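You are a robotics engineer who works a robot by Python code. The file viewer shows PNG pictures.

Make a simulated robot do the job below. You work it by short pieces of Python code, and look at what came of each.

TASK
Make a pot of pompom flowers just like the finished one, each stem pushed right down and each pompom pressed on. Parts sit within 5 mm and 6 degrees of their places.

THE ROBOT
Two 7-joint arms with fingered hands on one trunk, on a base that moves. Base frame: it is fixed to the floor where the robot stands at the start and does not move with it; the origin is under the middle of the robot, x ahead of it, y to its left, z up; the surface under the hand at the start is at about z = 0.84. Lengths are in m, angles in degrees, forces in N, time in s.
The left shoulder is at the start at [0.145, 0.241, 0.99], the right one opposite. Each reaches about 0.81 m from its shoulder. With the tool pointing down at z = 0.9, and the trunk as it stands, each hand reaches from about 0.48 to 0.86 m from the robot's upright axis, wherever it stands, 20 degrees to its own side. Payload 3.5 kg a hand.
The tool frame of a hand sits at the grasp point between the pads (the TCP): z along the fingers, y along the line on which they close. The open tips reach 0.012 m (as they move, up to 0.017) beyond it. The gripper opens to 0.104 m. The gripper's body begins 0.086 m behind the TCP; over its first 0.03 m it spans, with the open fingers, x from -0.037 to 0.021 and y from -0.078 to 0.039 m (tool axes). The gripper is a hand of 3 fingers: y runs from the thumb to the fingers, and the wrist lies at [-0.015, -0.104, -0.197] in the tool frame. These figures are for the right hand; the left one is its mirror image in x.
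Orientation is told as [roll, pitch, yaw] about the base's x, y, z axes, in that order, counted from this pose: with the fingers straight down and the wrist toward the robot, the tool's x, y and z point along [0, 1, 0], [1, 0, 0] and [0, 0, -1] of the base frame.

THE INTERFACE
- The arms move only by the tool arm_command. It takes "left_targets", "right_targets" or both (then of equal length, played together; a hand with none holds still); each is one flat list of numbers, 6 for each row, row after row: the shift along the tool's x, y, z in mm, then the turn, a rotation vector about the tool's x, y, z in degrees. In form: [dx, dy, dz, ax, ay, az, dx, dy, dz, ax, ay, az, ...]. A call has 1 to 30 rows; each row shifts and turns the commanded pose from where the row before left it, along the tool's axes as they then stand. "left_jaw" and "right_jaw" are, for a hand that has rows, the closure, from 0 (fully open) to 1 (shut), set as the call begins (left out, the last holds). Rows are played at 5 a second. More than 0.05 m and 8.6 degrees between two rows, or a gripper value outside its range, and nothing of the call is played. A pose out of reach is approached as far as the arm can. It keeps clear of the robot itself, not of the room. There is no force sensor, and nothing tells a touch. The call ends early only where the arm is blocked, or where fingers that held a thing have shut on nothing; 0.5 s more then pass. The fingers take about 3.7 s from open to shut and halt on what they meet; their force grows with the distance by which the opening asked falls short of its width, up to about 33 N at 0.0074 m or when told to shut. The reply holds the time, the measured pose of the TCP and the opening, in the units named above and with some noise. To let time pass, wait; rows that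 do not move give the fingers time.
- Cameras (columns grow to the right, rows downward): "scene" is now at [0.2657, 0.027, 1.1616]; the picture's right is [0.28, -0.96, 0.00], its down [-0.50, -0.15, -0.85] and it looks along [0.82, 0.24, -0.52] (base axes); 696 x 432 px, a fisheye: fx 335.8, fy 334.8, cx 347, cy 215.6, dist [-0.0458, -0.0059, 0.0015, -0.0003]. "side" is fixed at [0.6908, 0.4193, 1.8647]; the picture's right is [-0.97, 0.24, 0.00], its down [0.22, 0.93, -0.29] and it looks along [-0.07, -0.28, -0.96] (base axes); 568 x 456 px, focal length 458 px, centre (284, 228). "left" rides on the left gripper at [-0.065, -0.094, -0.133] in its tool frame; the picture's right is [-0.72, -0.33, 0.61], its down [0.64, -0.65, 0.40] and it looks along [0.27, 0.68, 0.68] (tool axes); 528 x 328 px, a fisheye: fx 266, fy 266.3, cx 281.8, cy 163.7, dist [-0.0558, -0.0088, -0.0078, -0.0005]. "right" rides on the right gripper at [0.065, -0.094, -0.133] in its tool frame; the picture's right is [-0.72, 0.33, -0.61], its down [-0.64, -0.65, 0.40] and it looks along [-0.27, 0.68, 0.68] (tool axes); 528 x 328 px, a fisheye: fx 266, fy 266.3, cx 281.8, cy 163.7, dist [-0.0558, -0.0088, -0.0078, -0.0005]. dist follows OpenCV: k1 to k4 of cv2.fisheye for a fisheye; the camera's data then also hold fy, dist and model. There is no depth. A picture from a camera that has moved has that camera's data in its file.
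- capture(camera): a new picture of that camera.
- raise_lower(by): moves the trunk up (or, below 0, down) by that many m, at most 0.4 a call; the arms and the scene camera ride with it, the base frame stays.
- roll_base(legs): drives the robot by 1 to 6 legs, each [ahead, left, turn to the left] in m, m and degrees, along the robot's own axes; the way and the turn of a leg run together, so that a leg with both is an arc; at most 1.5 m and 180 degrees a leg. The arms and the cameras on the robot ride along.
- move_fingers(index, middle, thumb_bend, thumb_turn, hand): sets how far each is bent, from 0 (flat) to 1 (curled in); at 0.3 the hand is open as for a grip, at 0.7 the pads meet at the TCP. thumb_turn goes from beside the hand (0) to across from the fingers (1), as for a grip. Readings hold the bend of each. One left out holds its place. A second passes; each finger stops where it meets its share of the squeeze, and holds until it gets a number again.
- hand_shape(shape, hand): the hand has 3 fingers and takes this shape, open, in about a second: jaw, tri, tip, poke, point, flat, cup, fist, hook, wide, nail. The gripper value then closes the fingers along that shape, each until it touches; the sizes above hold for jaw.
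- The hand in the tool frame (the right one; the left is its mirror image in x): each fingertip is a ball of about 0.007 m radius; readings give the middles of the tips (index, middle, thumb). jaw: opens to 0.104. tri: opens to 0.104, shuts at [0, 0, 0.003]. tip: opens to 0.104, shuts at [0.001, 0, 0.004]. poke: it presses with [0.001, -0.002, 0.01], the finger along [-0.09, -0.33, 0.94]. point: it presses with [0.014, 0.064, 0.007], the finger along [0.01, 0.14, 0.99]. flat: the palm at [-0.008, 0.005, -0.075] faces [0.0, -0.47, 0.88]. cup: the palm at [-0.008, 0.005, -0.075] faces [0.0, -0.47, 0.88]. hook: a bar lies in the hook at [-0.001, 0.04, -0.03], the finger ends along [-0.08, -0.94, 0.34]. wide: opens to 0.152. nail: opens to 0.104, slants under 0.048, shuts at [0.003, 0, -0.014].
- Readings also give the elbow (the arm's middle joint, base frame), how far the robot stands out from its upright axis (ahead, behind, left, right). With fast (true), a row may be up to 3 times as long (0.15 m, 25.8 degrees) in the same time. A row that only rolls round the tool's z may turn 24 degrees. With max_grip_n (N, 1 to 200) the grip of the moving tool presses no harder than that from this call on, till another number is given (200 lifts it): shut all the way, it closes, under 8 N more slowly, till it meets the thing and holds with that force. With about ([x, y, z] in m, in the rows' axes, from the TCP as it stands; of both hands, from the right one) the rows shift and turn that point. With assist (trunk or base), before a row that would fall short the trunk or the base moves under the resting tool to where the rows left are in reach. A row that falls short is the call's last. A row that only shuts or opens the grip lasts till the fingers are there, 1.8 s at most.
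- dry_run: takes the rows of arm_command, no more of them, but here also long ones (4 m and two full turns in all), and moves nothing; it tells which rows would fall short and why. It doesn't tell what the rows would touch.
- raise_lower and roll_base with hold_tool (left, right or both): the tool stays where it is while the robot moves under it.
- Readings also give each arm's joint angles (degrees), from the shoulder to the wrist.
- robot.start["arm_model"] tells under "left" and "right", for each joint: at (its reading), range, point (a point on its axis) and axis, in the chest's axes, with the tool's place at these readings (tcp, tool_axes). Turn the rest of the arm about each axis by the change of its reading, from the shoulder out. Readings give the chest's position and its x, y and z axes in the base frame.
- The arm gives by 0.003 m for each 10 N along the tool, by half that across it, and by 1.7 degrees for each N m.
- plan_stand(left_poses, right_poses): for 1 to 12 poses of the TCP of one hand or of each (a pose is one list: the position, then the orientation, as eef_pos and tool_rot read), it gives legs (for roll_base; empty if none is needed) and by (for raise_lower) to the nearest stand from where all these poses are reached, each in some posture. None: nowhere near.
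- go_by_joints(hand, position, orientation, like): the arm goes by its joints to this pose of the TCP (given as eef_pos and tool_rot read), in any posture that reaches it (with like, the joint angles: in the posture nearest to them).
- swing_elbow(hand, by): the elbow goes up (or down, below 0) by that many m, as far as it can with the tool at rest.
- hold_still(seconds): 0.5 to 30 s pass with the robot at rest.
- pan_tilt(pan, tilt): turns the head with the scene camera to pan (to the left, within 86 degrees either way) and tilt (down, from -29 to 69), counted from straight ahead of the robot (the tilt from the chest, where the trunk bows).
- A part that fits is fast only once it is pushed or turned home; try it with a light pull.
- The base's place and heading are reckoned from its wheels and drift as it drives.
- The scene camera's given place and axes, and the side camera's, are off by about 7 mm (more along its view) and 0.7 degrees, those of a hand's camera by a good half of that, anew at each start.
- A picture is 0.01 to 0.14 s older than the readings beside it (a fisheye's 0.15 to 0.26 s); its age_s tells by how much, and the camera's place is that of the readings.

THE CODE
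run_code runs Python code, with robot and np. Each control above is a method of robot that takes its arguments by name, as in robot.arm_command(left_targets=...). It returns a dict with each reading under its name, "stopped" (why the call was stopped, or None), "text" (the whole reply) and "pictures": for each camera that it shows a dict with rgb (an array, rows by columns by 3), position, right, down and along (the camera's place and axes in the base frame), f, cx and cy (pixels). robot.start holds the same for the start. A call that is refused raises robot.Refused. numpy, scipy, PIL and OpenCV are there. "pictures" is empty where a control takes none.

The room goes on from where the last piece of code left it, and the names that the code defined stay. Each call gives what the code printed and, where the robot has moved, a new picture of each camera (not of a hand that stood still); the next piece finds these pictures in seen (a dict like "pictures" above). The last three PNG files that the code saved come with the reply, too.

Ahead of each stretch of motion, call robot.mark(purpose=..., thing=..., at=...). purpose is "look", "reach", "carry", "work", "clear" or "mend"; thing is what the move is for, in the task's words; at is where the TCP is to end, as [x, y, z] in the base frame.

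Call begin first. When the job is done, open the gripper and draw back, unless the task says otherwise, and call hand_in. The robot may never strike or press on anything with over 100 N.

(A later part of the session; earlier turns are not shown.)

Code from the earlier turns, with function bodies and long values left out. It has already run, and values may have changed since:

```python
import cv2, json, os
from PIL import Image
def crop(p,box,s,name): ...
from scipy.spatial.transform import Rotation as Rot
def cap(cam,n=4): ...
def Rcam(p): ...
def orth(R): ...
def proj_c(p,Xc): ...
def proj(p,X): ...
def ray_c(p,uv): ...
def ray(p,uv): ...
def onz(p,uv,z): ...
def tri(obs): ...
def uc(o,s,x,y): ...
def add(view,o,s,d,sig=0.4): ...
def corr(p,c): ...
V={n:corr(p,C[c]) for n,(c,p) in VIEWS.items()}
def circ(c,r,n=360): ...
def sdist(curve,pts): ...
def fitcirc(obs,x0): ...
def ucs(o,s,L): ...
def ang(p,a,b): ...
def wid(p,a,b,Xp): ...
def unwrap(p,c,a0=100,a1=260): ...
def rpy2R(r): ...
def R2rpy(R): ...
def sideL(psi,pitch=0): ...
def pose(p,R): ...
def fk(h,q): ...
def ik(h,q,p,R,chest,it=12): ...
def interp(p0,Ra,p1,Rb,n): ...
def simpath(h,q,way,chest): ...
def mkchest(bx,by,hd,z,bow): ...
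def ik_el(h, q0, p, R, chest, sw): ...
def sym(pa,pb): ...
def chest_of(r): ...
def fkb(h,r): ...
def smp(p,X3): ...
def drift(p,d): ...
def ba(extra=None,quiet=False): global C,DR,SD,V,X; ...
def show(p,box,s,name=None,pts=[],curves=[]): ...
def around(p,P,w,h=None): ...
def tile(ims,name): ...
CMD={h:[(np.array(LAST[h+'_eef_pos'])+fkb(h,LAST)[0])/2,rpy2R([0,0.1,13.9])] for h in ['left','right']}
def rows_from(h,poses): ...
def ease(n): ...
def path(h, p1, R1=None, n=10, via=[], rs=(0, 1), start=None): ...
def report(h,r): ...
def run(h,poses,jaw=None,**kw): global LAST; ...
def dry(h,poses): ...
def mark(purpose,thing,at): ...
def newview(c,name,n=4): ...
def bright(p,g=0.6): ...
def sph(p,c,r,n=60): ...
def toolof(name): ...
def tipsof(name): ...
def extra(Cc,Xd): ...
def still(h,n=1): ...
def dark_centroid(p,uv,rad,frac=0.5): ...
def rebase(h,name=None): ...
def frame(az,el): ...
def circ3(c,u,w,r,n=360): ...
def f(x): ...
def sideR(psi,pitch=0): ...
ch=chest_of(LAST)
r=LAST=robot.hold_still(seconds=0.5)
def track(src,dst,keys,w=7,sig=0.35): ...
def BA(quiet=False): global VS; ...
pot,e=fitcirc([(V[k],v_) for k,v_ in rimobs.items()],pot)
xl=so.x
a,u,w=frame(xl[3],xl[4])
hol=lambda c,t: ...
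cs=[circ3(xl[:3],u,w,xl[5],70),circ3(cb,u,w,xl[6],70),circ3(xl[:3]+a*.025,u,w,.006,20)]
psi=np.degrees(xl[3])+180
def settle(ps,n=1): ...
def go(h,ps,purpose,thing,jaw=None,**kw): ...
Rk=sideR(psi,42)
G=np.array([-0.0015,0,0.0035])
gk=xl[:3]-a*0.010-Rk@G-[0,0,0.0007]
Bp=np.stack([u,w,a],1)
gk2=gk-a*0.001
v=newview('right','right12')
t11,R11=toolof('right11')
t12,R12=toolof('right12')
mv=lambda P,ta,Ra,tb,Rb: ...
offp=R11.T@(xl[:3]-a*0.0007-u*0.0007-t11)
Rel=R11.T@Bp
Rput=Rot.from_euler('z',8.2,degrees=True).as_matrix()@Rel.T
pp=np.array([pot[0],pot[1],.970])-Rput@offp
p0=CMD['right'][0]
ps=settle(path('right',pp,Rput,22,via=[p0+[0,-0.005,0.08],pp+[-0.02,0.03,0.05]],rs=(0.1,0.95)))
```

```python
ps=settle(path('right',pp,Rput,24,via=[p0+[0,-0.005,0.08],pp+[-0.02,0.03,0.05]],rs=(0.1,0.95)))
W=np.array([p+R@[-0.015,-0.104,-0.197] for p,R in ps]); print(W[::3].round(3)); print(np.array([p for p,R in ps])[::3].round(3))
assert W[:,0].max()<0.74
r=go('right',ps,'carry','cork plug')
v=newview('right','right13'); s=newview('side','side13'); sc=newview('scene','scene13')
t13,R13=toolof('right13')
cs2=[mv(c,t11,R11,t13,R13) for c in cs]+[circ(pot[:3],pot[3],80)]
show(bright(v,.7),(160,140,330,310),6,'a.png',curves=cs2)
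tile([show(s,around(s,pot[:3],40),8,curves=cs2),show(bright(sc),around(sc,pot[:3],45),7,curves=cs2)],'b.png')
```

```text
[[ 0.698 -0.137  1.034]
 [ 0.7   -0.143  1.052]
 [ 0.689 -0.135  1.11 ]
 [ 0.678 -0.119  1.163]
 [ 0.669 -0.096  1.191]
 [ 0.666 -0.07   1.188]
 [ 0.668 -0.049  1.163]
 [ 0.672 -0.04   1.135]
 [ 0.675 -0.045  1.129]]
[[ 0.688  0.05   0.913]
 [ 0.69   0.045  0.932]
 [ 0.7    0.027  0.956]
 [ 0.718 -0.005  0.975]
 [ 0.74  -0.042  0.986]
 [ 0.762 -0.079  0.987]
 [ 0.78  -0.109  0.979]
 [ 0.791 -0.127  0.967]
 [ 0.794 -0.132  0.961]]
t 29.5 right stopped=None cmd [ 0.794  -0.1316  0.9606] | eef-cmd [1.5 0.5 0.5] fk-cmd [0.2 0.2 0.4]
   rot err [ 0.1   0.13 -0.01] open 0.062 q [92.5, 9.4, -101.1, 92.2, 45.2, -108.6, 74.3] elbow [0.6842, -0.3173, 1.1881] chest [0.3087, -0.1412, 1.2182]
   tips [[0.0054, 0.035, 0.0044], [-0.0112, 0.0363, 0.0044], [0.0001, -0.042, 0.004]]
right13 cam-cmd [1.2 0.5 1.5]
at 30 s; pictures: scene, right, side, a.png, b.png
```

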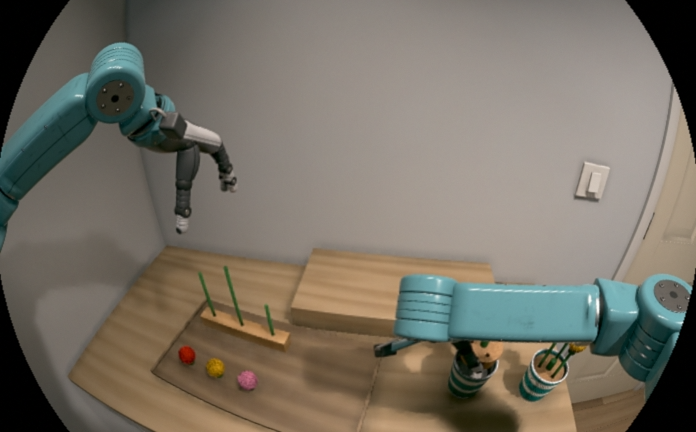

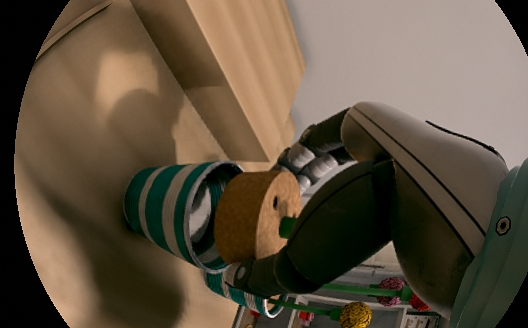

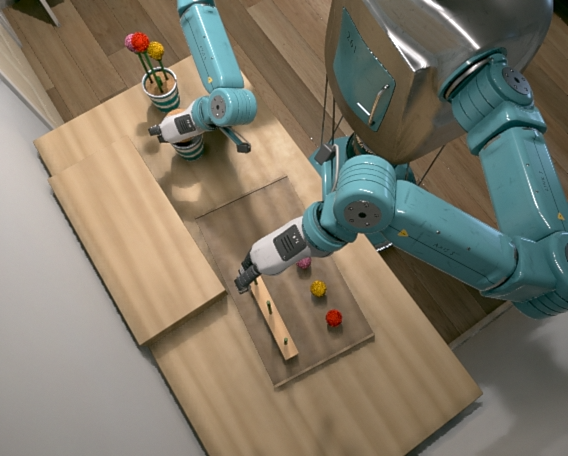

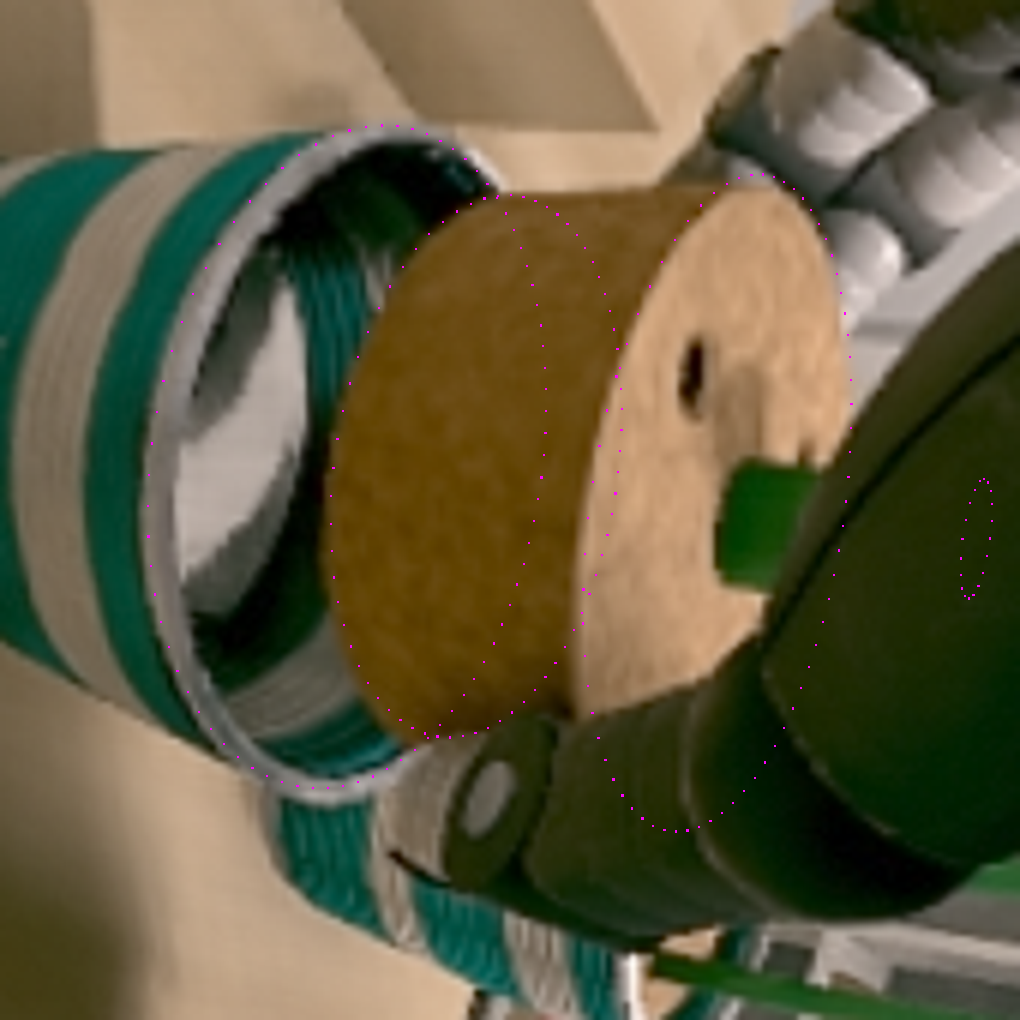

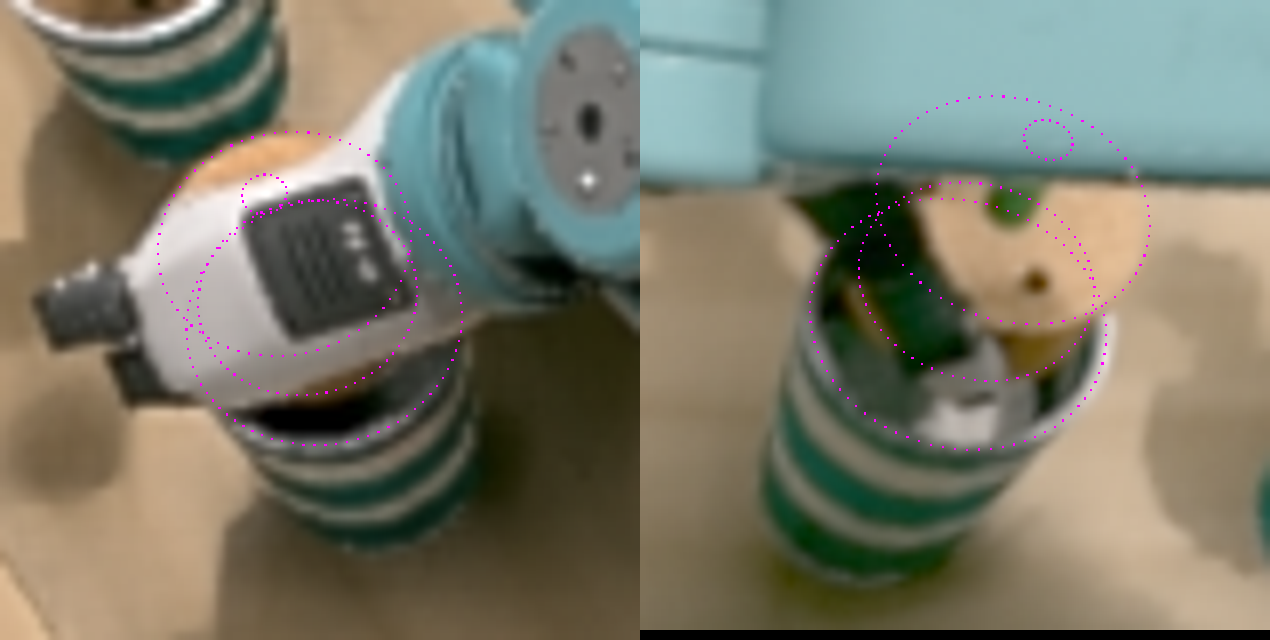

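```python
r=go('right',settle(path('right',CMD['right'][0]+[-0.0013,-0.0003,-0.0188],None,5)),'carry','cork plug')
va=newview('right','right14')
mark('clear','cork plug',CMD['right'][0])
r=run('right',still('right',5),jaw=0.27)
v=newview('right','right15'); sc=newview('scene','scene15')
seat=[circ([pot[0],pot[1],0.917],0.035,80),circ([pot[0],pot[1],0.942],0.006,20),circ(pot[:3],pot[3],80)]
tile([show(bright(q,.7),(170,140,330,310),5,curves=seat) for q in (va,v)],'a.png')
show(bright(sc),around(sc,pot[:3],45),8,'b.png',curves=seat)
```

```text
t 30.9 right stopped=None cmd [ 0.7927 -0.1319  0.9418] | eef-cmd [-0.3  2.2  3. ] fk-cmd [0.8 0.7 2.2]
   rot err [ 0.05 -0.18  0.09] open 0.0626 q [90.6, 9.0, -102.2, 91.3, 43.4, -107.6, 75.3] elbow [0.683, -0.3167, 1.1786] chest [0.3084, -0.1411, 1.2183]
   tips [[0.0051, 0.0359, 0.0039], [-0.0112, 0.0363, 0.0044], [0.0001, -0.042, 0.004]]
right14 cam-cmd [0.6 1.1 2.1]
t 32.9 right stopped=None cmd [ 0.7927 -0.1319  0.9418] | eef-cmd [-0.4  1.4  0.7] fk-cmd [-0.6  0.4  0. ]
   rot err [ 0.1   0.13 -0.01] open 0.0763 q [90.4, 9.0, -102.2, 91.3, 43.6, -107.6, 75.3] elbow [0.6811, -0.3143, 1.1794] chest [0.3086, -0.1411, 1.2182]
   tips [[0.0062, 0.0453, 0.004], [-0.0112, 0.0443, 0.0045], [0.0002, -0.0466, 0.0033]]
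right15 cam-cmd [-0.1  1.3  0.6]
at 33 s; pictures: scene, right, side, a.png, b.png
```

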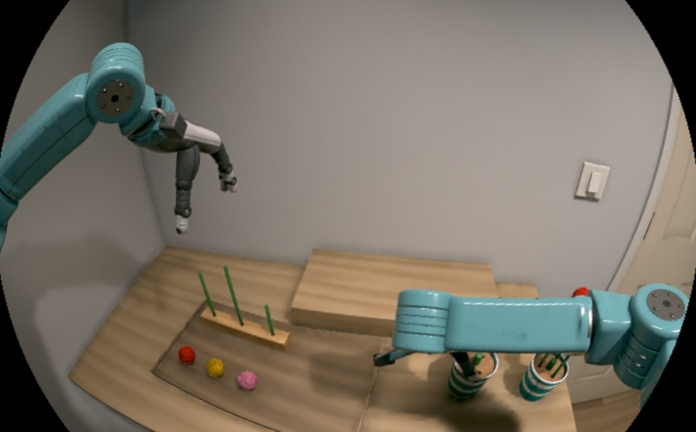

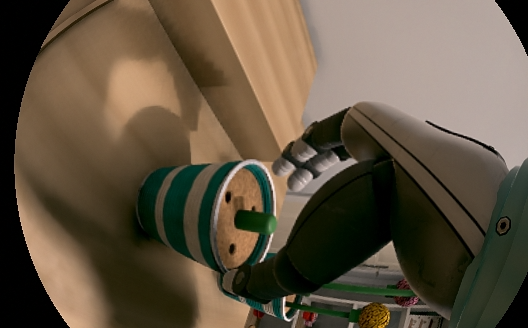

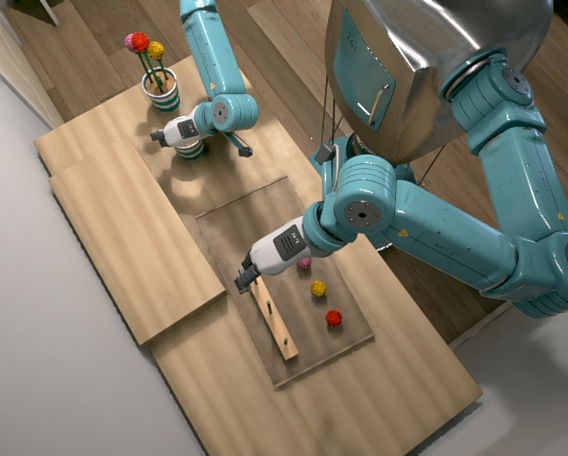

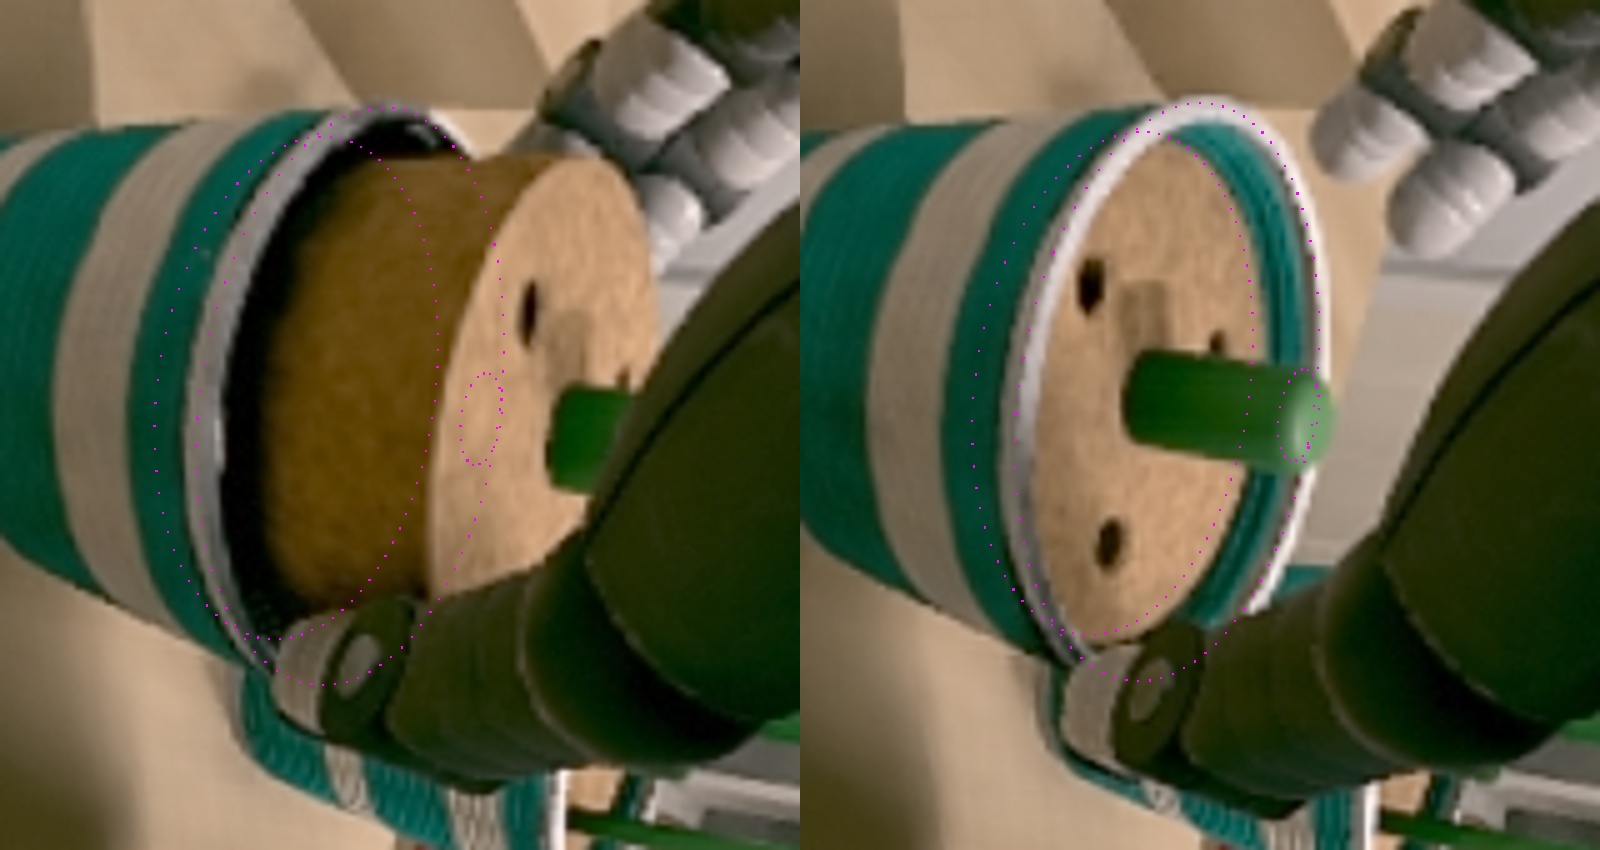

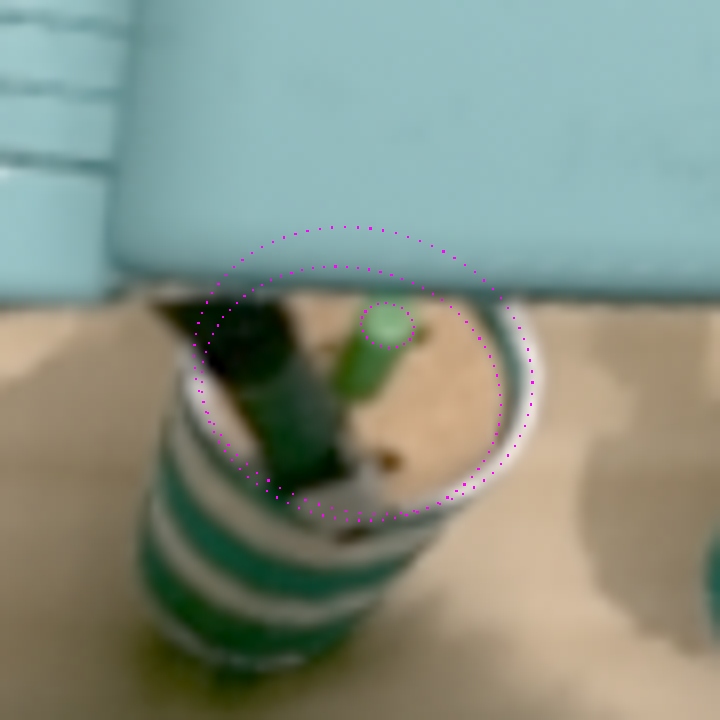

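```python
for xy in [(291,286),(310,544)]:
    P=onz(v,uc((170,140),5,*xy),0.918); print(P.round(4),np.degrees(np.arctan2(P[1]-pot[1],P[0]-pot[0])))
print(tri([(v,uc((170,140),5,508,418)),(sc,uc(around(sc,pot[:3],45)[:2],8,388,325))]))
Rv=rpy2R([0,0,35]); pv=np.array([pot[0],pot[1]-0.0005,0.943])-Rv@np.array([-0.002,0,0])
p0=CMD['right'][0]
ps=path('right',pv,Rv,11,via=[(p0+pv)/2+[0,0,0.018]],rs=(0.1,1))
ps+=path('right',pv-[0,0,0.0205],Rv,6,start=ps[-1])
r=go('right',settle(ps,2),'work','cork plug',jaw=0.75)
v=newview('right','right16')
show(bright(v,.7),(180,140,340,310),6,'a.png',curves=seat)
```

```text
[ 0.7907 -0.1155  0.918 ] 95.30357284370572
[ 0.7752 -0.1483  0.918 ] -142.9051786163835
(array([ 0.79195863, -0.13493753,  0.94352007]), [array([-0.07,  0.07]), array([-0.01, -0.27])])
t 39.2 right stopped=None cmd [ 0.7914 -0.1341  0.9225] | eef-cmd [-0.3  0.4 11. ] fk-cmd [-0.6  0.3 13.1]
   rot err [ 0.17 -0.25 -0.1 ] open 0.0258 q [85.9, 40.1, -93.2, 110.8, 46.5, -61.9, 60.6] elbow [0.6637, -0.4793, 1.168] chest [0.3071, -0.1419, 1.2198]
   tips [[0.0064, 0.0191, 0.0032], [-0.0115, 0.0184, 0.0031], [0.0001, -0.0211, 0.0032]]
right16 cam-cmd [-1.8  0.7 10.6]
at 39 s; pictures: scene, right, side, a.png
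```

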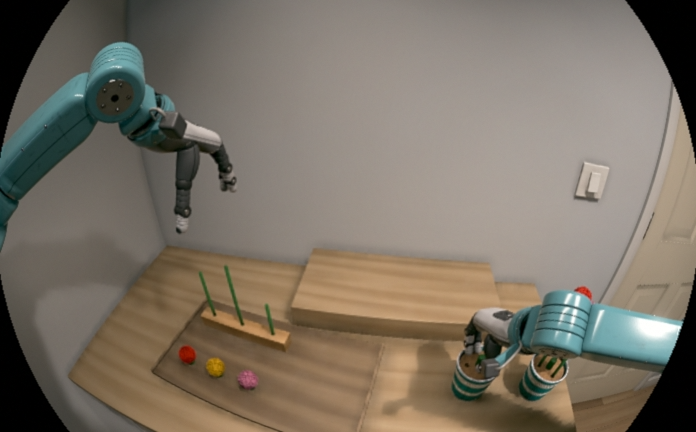

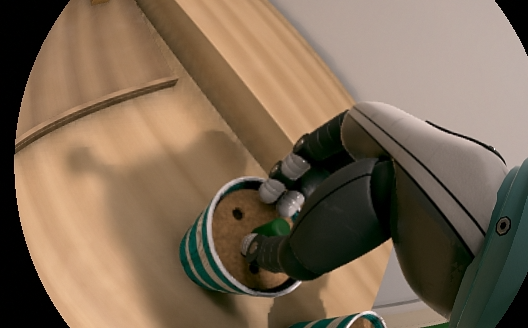

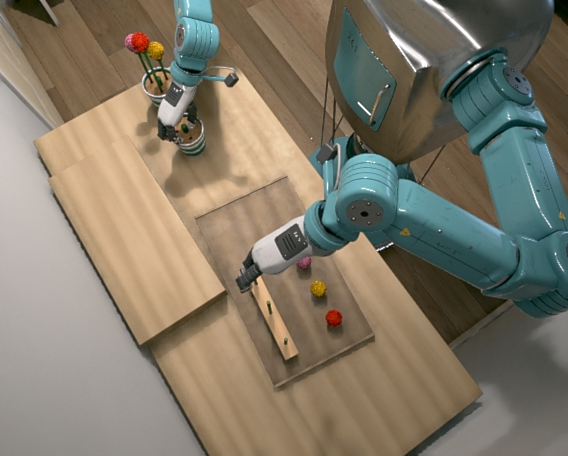

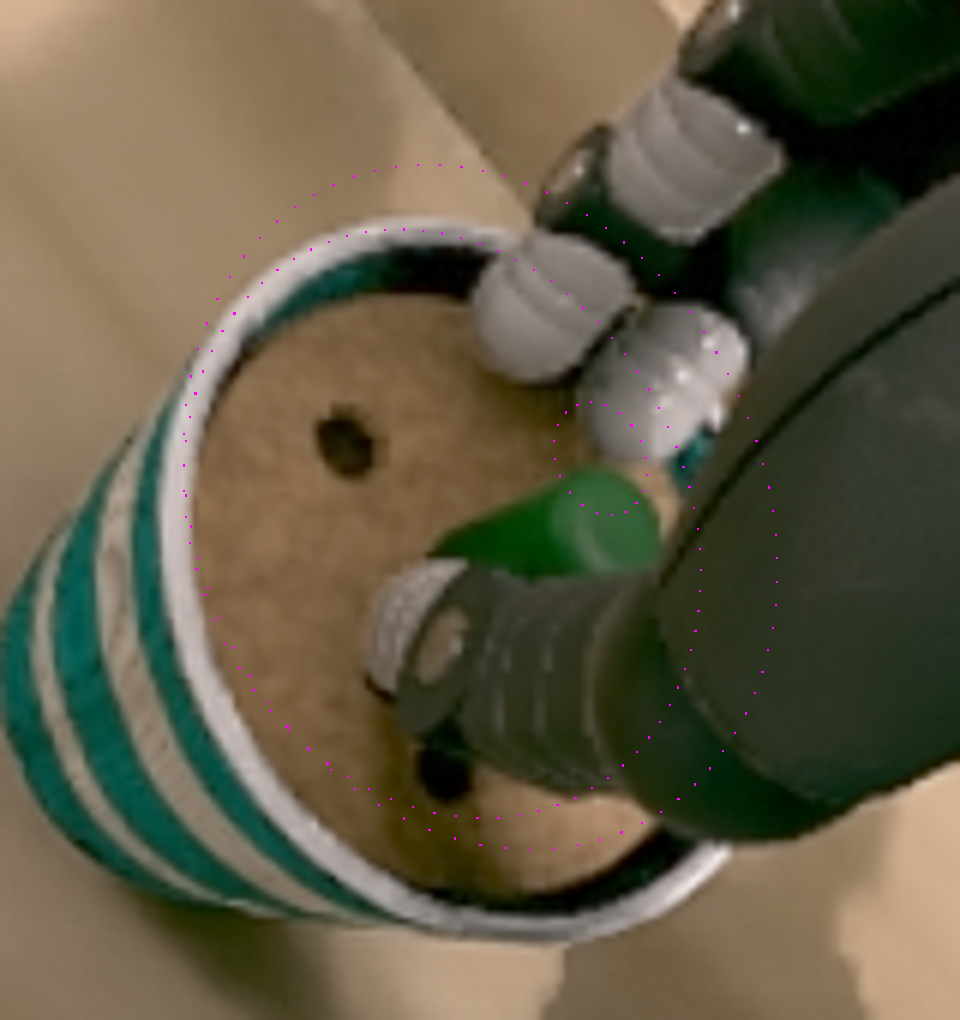

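```python
r=go('right',settle(path('right',CMD['right'][0]+[0,0,0.0215],None,4)),'mend','pot')
v=newview('right','right17'); s=newview('side','side17'); sc=newview('scene','scene17')
show(bright(v,.7),(170,140,330,310),6,'a.png',curves=seat)
bs,bc=around(s,pot[:3],40),around(sc,pot[:3],45); print(bs,bc)
tile([show(s,bs,8,curves=seat),show(bright(sc),bc,7,curves=seat)],'b.png')
```

```text
t 40.9 right stopped=None cmd [ 0.7914 -0.1341  0.944 ] | eef-cmd [0.8 0.4 0.8] fk-cmd [-0.5  0.3  0.4]
   rot err [ 0.06 -0.08 -0.2 ] open 0.0267 q [87.0, 40.5, -92.3, 111.8, 48.2, -63.2, 60.0] elbow [0.6662, -0.4777, 1.1724] chest [0.3093, -0.1409, 1.2176]
   tips [[0.0058, 0.0205, 0.0045], [-0.0108, 0.0201, 0.0036], [0.0, -0.0215, 0.0028]]
right17 cam-cmd [-1.3  0.5  0.9]
[144, 92, 224, 172] [431, 315, 521, 405]
at 41 s; pictures: scene, right, side, a.png, b.png
```

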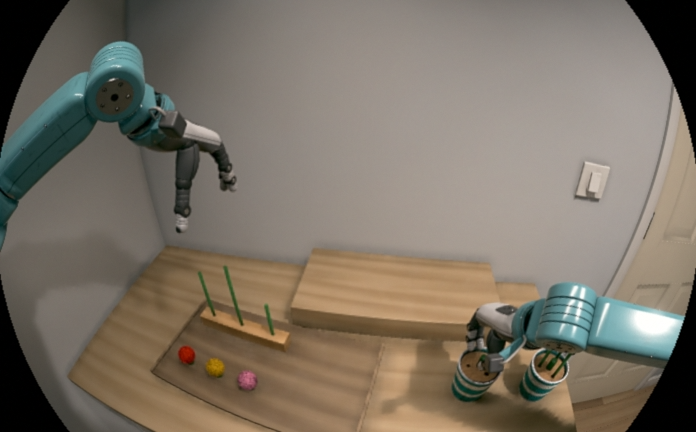

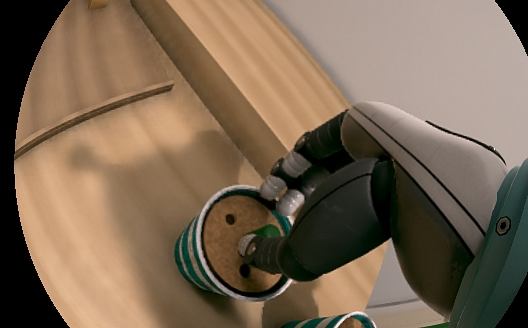

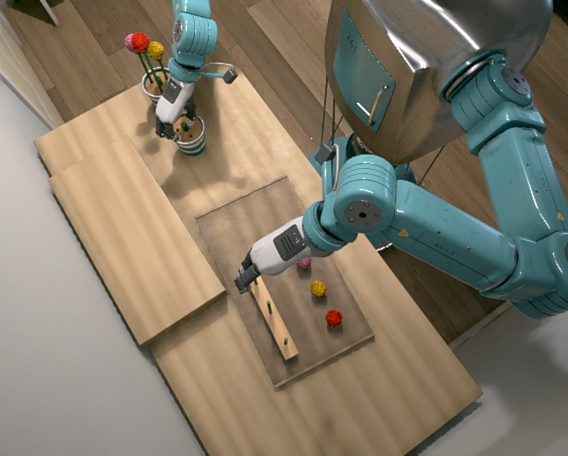

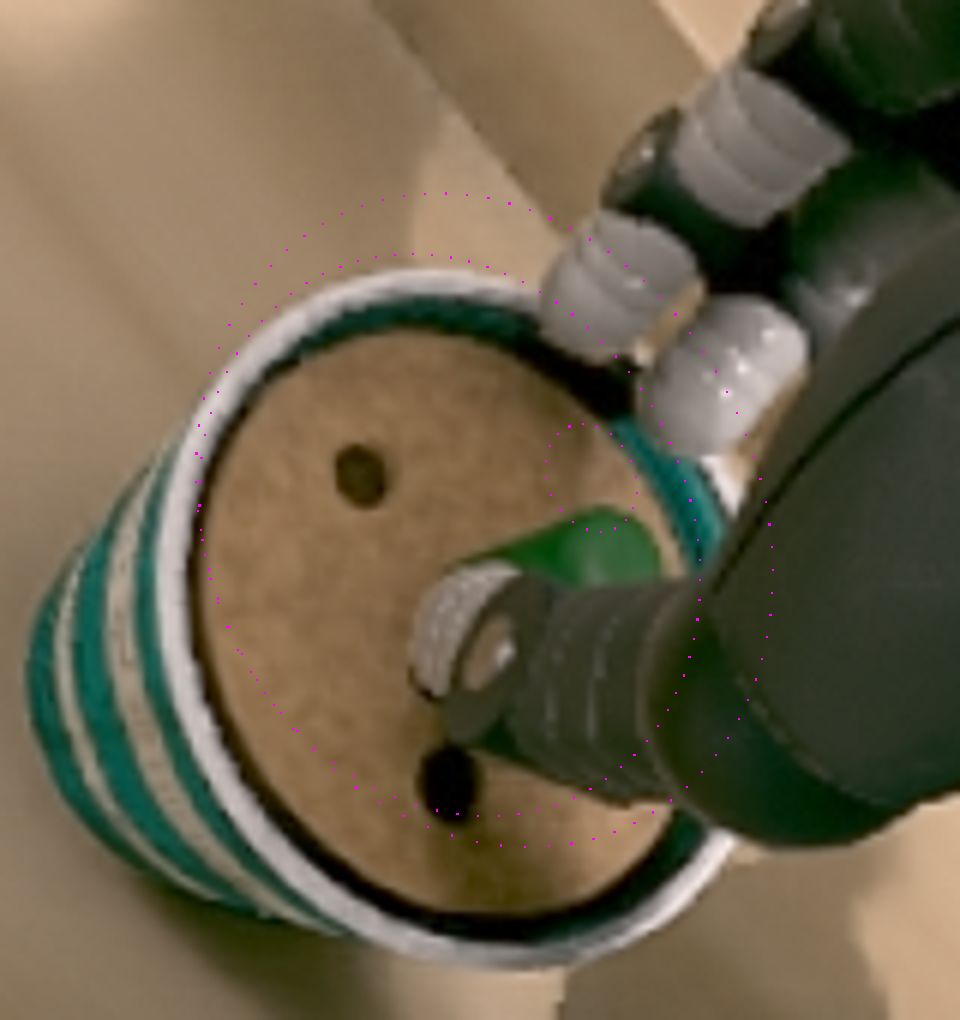

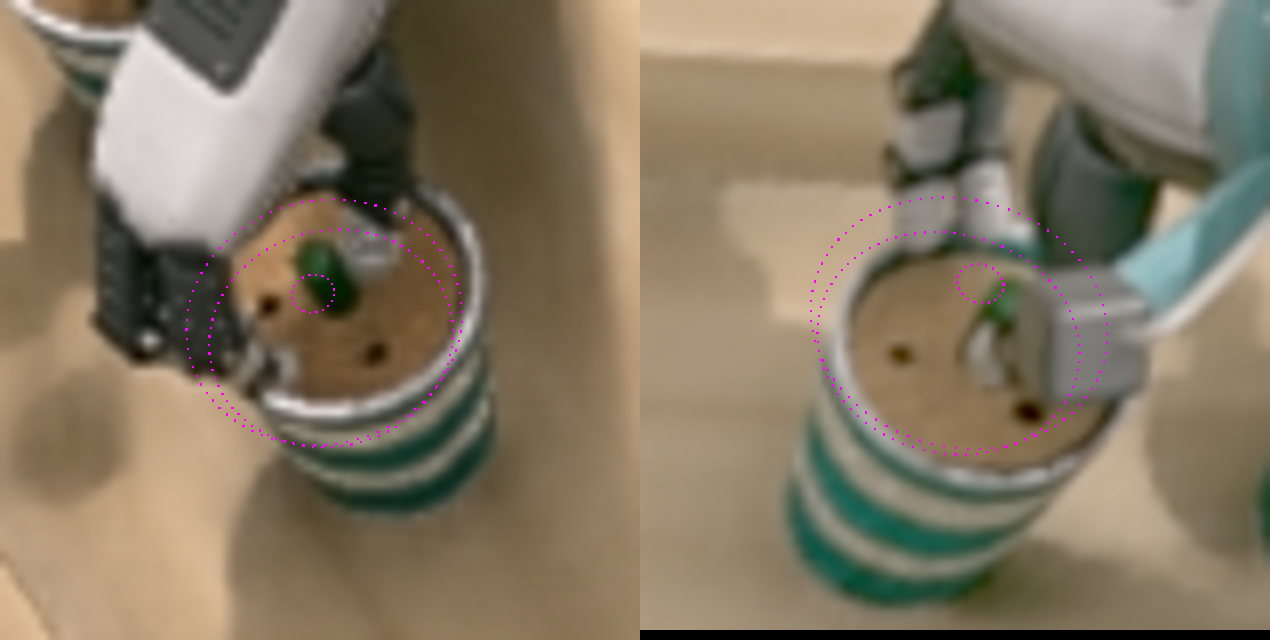

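```python
pot0=pot.copy()
pot,e=fitcirc([(v,ucs((170,140),6,[(420,283),(300,322),(215,420),(174,560),(205,740),(300,875),(420,945),(540,955),(660,905),(520,300)])),(s,ucs(bs[:2],8,[(478,280),(455,355),(390,402),(320,410),(445,205)])),(sc,ucs(bc[:2],7,[(198,330),(235,430),(340,485),(430,470),(230,265)]))],pot); print('pot',pot.round(4),e,(pot-pot0).round(4))
HL=tri([(v,uc((170,140),6,361,477)),(s,uc(bs[:2],8,376,353)),(sc,uc(bc[:2],7,262,354))]); print(HL)
HS=tri([(v,uc((170,140),6,450,786)),(sc,uc(bc[:2],7,389,412))]); print(HS)
print(onz(s,uc(bs[:2],8,268,305),HL[0][2]))
PG=tri([(v,uc((170,140),6,610,556)),(s,uc(bs[:2],8,322,258))]); print(PG)
for H in (HL[0],HS[0],onz(s,uc(bs[:2],8,268,305),HL[0][2])): print(np.degrees(np.arctan2(H[1]-pot[1],H[0]-pot[0])),np.hypot(H[1]-pot[1],H[0]-pot[0]))
fpot,e=fitcirc([(V['side0'],ucs((115,22),8,[(355,366),(487,470),(350,597),(224,490),(260,405),(455,400),(455,555),(260,567)])),
 (V['scene0'],ucs((485,100),8,[(632,755),(680,730),(905,865),(850,890),(720,848),(860,800)]))],[0.82,-0.27,0.93,0.04]); print('fpot',fpot.round(4),e)
print('F peg',tri([(V['side0'],uc((115,22),8,342,448)),(V['scene0'],uc((485,100),8,786,748))])[0])
FB={}
for k,a_,b_ in [('yel',(323,227),(940,484)),('pink',(150,166),(913,285)),('red',(202,158),(866,134))]:
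    FB[k]=tri([(V['side0'],uc((115,22),8,*a_)),(V['scene0'],uc((485,100),8,*b_))])[0]; print(k,FB[k].round(4),(FB[k]-fpot[:3]).round(4))
fc=[circ(fpot[:3],fpot[3],80),circ(fpot[:3]-[0,0,.008],.035,60)]; fh=[fpot[:3]+[.021*np.cos(t),.021*np.sin(t),-.008] for t in np.radians([92,212,332])]
tile([show(bright(V[k],.8),around(V[k],fpot[:3],30),9,curves=fc,pts=fh) for k in ['scene2','side0','scene1']],'a.png')
show(bright(V['right15'],.7),(210,260,450,328),7,'b.png',curves=fc,pts=list(FB.values()))
show(bright(V['scene2'],.7),(520,275,610,385),10,'c.png')
```

```text
pot [ 0.7862 -0.1457  0.9249  0.0398] 0.26602907014708266 [-0.0063 -0.0104 -0.0017  0.0006]
(array([ 0.77968021, -0.12498243,  0.91989373]), [array([ 0.36, -0.26]), array([0.41, 0.19]), array([0.17, 0.92])])
(array([ 0.76407393, -0.15839429,  0.93599836]), [array([-0.06, -0.11]), array([0.36, 0.09])])
[ 0.80817187 -0.14790817  0.91989373]
(array([ 0.78766665, -0.14348589,  0.9454222 ]), [array([0.03, 0.01]), array([0.09, 0.08])])
107.52361026793828 0.02168416387166173
-150.08911290583512 0.02553680969237427
-5.843879293897814 0.02207731457490839
fpot [ 0.8284 -0.2798  0.9268  0.0393] 0.20136549961691722
F peg [ 0.82841571 -0.27934573  0.94253271]
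yel [ 0.8114 -0.2917  1.0197] [-0.017  -0.0119  0.0929]
pink [ 0.8477 -0.2909  1.0555] [ 0.0192 -0.0111  0.1287]
red [ 0.828  -0.2593  1.0901] [-0.0004  0.0205  0.1633]
at 41 s; pictures: a.png, b.png, c.png
```

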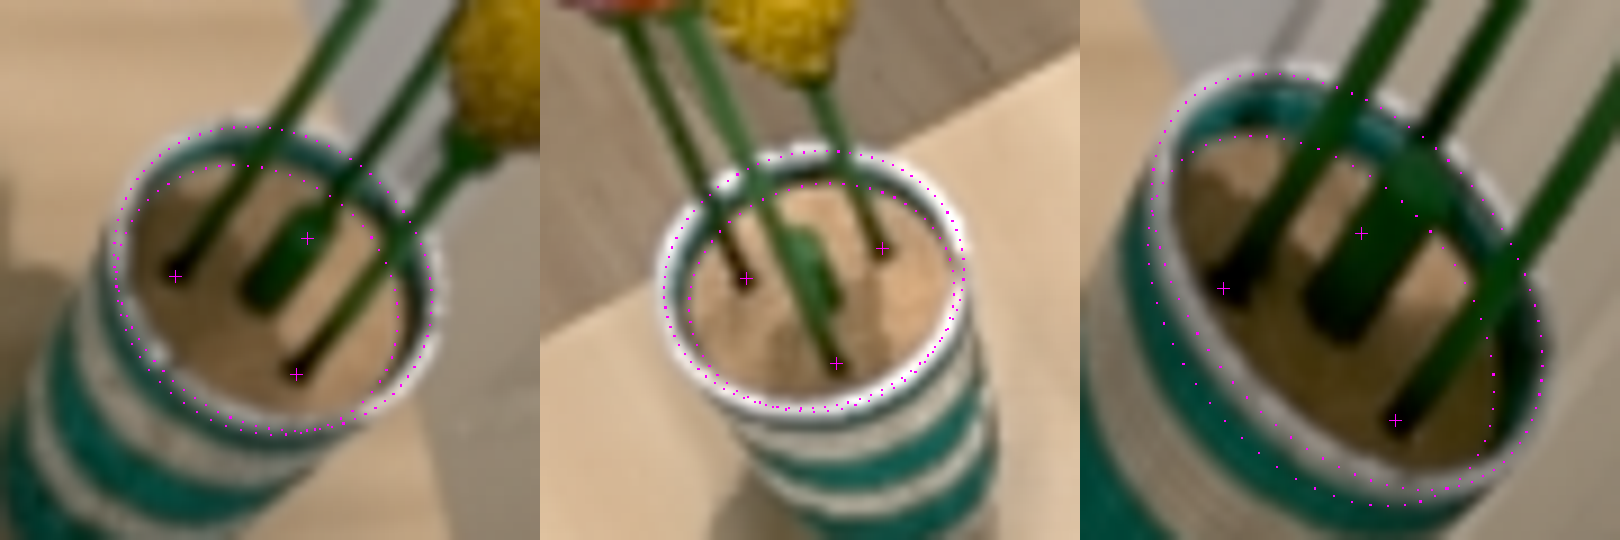

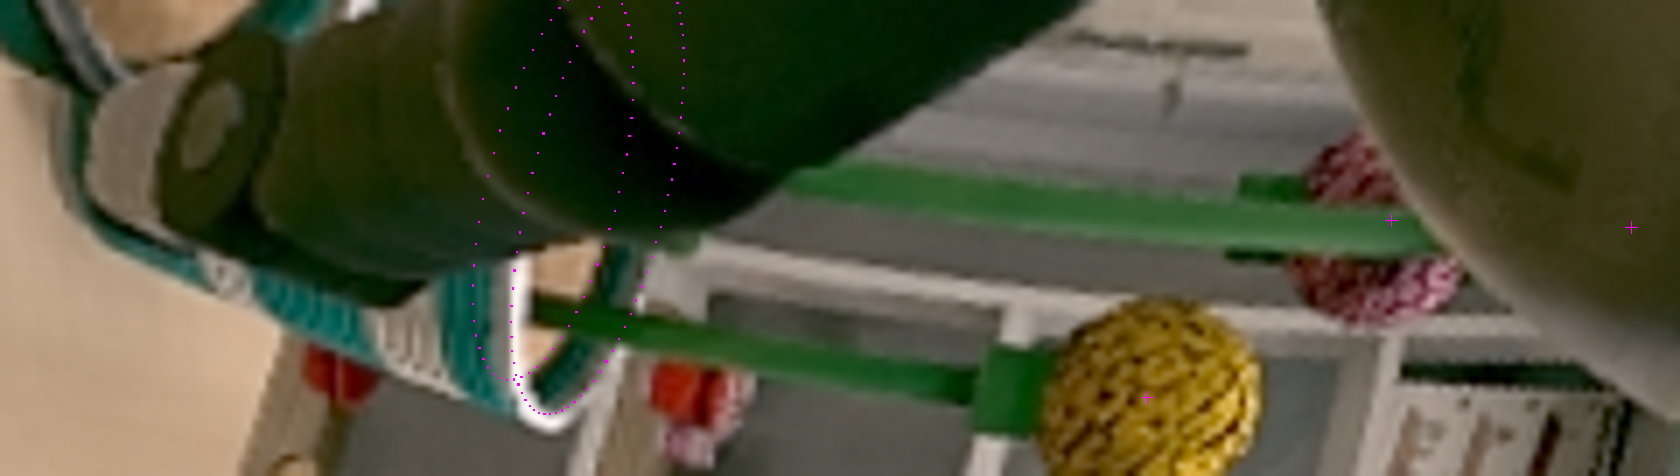

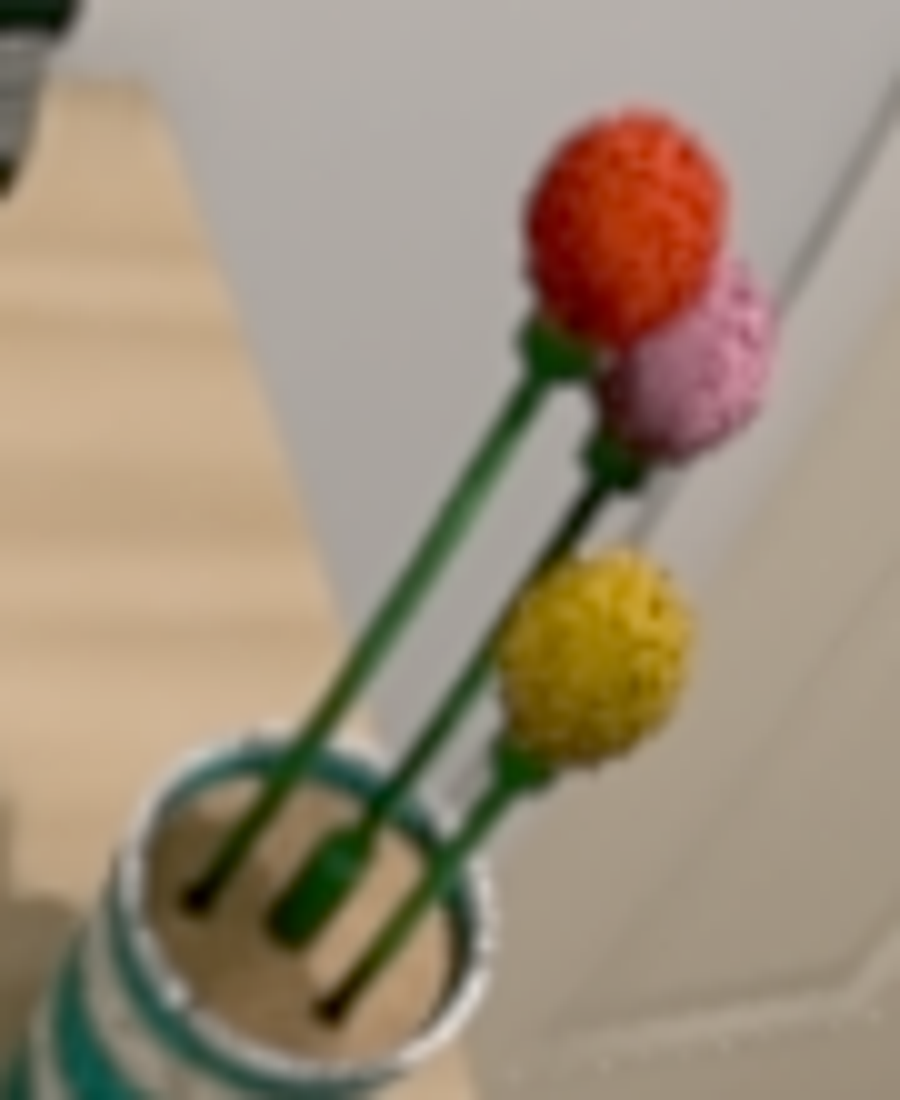

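```python
pot=np.r_[onz(v,proj(v,pot[:3])[0],0.9266),0.0392]; print(pot)
def unw(p,c,a0,a1):
    a=np.radians(np.arange(a0,a1,0.2)); z=np.linspace(0.926,0.838,200)
    r=0.029+(z-0.838)/0.089*0.0095
    Pn=np.stack([c[0]+r[:,None]*np.cos(a),c[1]+r[:,None]*np.sin(a),z[:,None]+0*a],-1)
    g=np.log(smp(p,Pn).mean(-1)+3); g=g-cv2.GaussianBlur(g,(0,0),60,sigmaY=0.1)
    return np.clip(128+g*500,0,255).astype(np.uint8)
Image.fromarray(np.vstack([unw(V['scene0'],pot0,80,260),unw(V['right0'],pot0,80,260),unw(V['right15'],pot0,80,260),unw(V['scene9'],pot0,80,260),unw(sc,pot,80,260),unw(v,pot,80,260)])).save('a.png')
```

```text
[ 0.78503648 -0.14553478  0.9266      0.0392    ]
at 41 s; pictures: a.png
```

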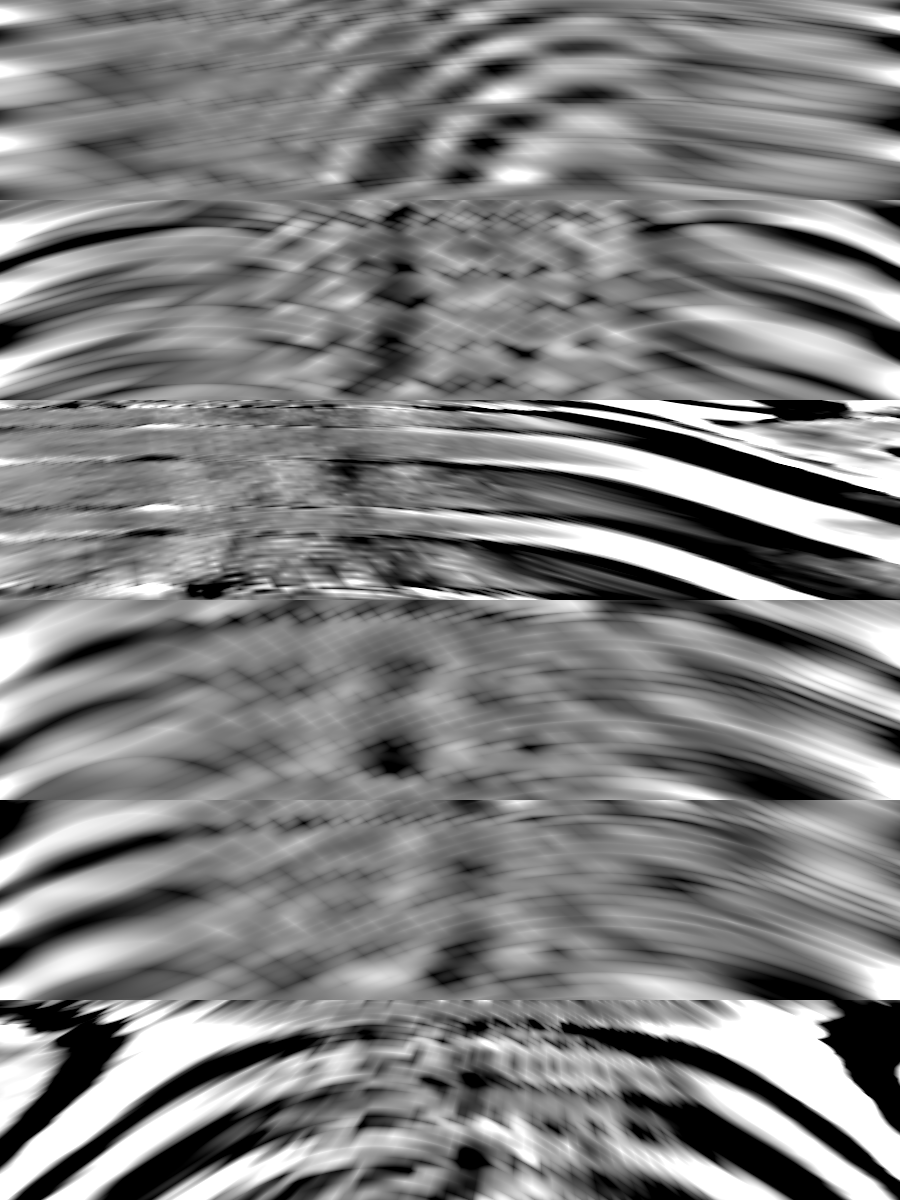

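```python
pv=np.array([0.7860,-0.1452,0.940])-Rv@np.array([-0.002,-0.0005,0])
ps=path('right',pv,Rv,4,via=[pv+[0,0,0.004]])
ps+=path('right',pv-[0,0,0.017],Rv,6,start=ps[-1])
r=go('right',settle(ps,1),'work','cork plug')
v=newview('right','right18'); s=newview('side','side18')
seat=[circ([pot[0],pot[1],0.918],0.035,80),circ([pot[0],pot[1],0.943],0.006,20),circ(pot[:3],pot[3],80)]
show(bright(v,.7),(180,140,340,310),6,'a.png',curves=seat)
Image.fromarray(np.vstack([unw(V['scene9'],pot0,80,260),unw(V['scene9'],fpot,80,260),unw(V['scene2'],fpot,80,260),unw(V['right0'],fpot,80,260)])).save('b.png')
```

```text
t 43.2 right stopped=None cmd [ 0.7853 -0.1433  0.923 ] | eef-cmd [0.5 2.3 9.8] fk-cmd [0.8 1.8 9.6]
   rot err [ 0.25 -0.19 -0.1 ] open 0.0261 q [85.0, 41.9, -92.6, 112.8, 46.0, -62.2, 60.5] elbow [0.6618, -0.4876, 1.1649] chest [0.3082, -0.1411, 1.2184]
   tips [[0.0066, 0.0197, 0.0048], [-0.0108, 0.0201, 0.0036], [0.0, -0.0215, 0.0028]]
right18 cam-cmd [0.5 0.9 8.9]
at 43 s; pictures: scene, right, side, a.png, b.png
```

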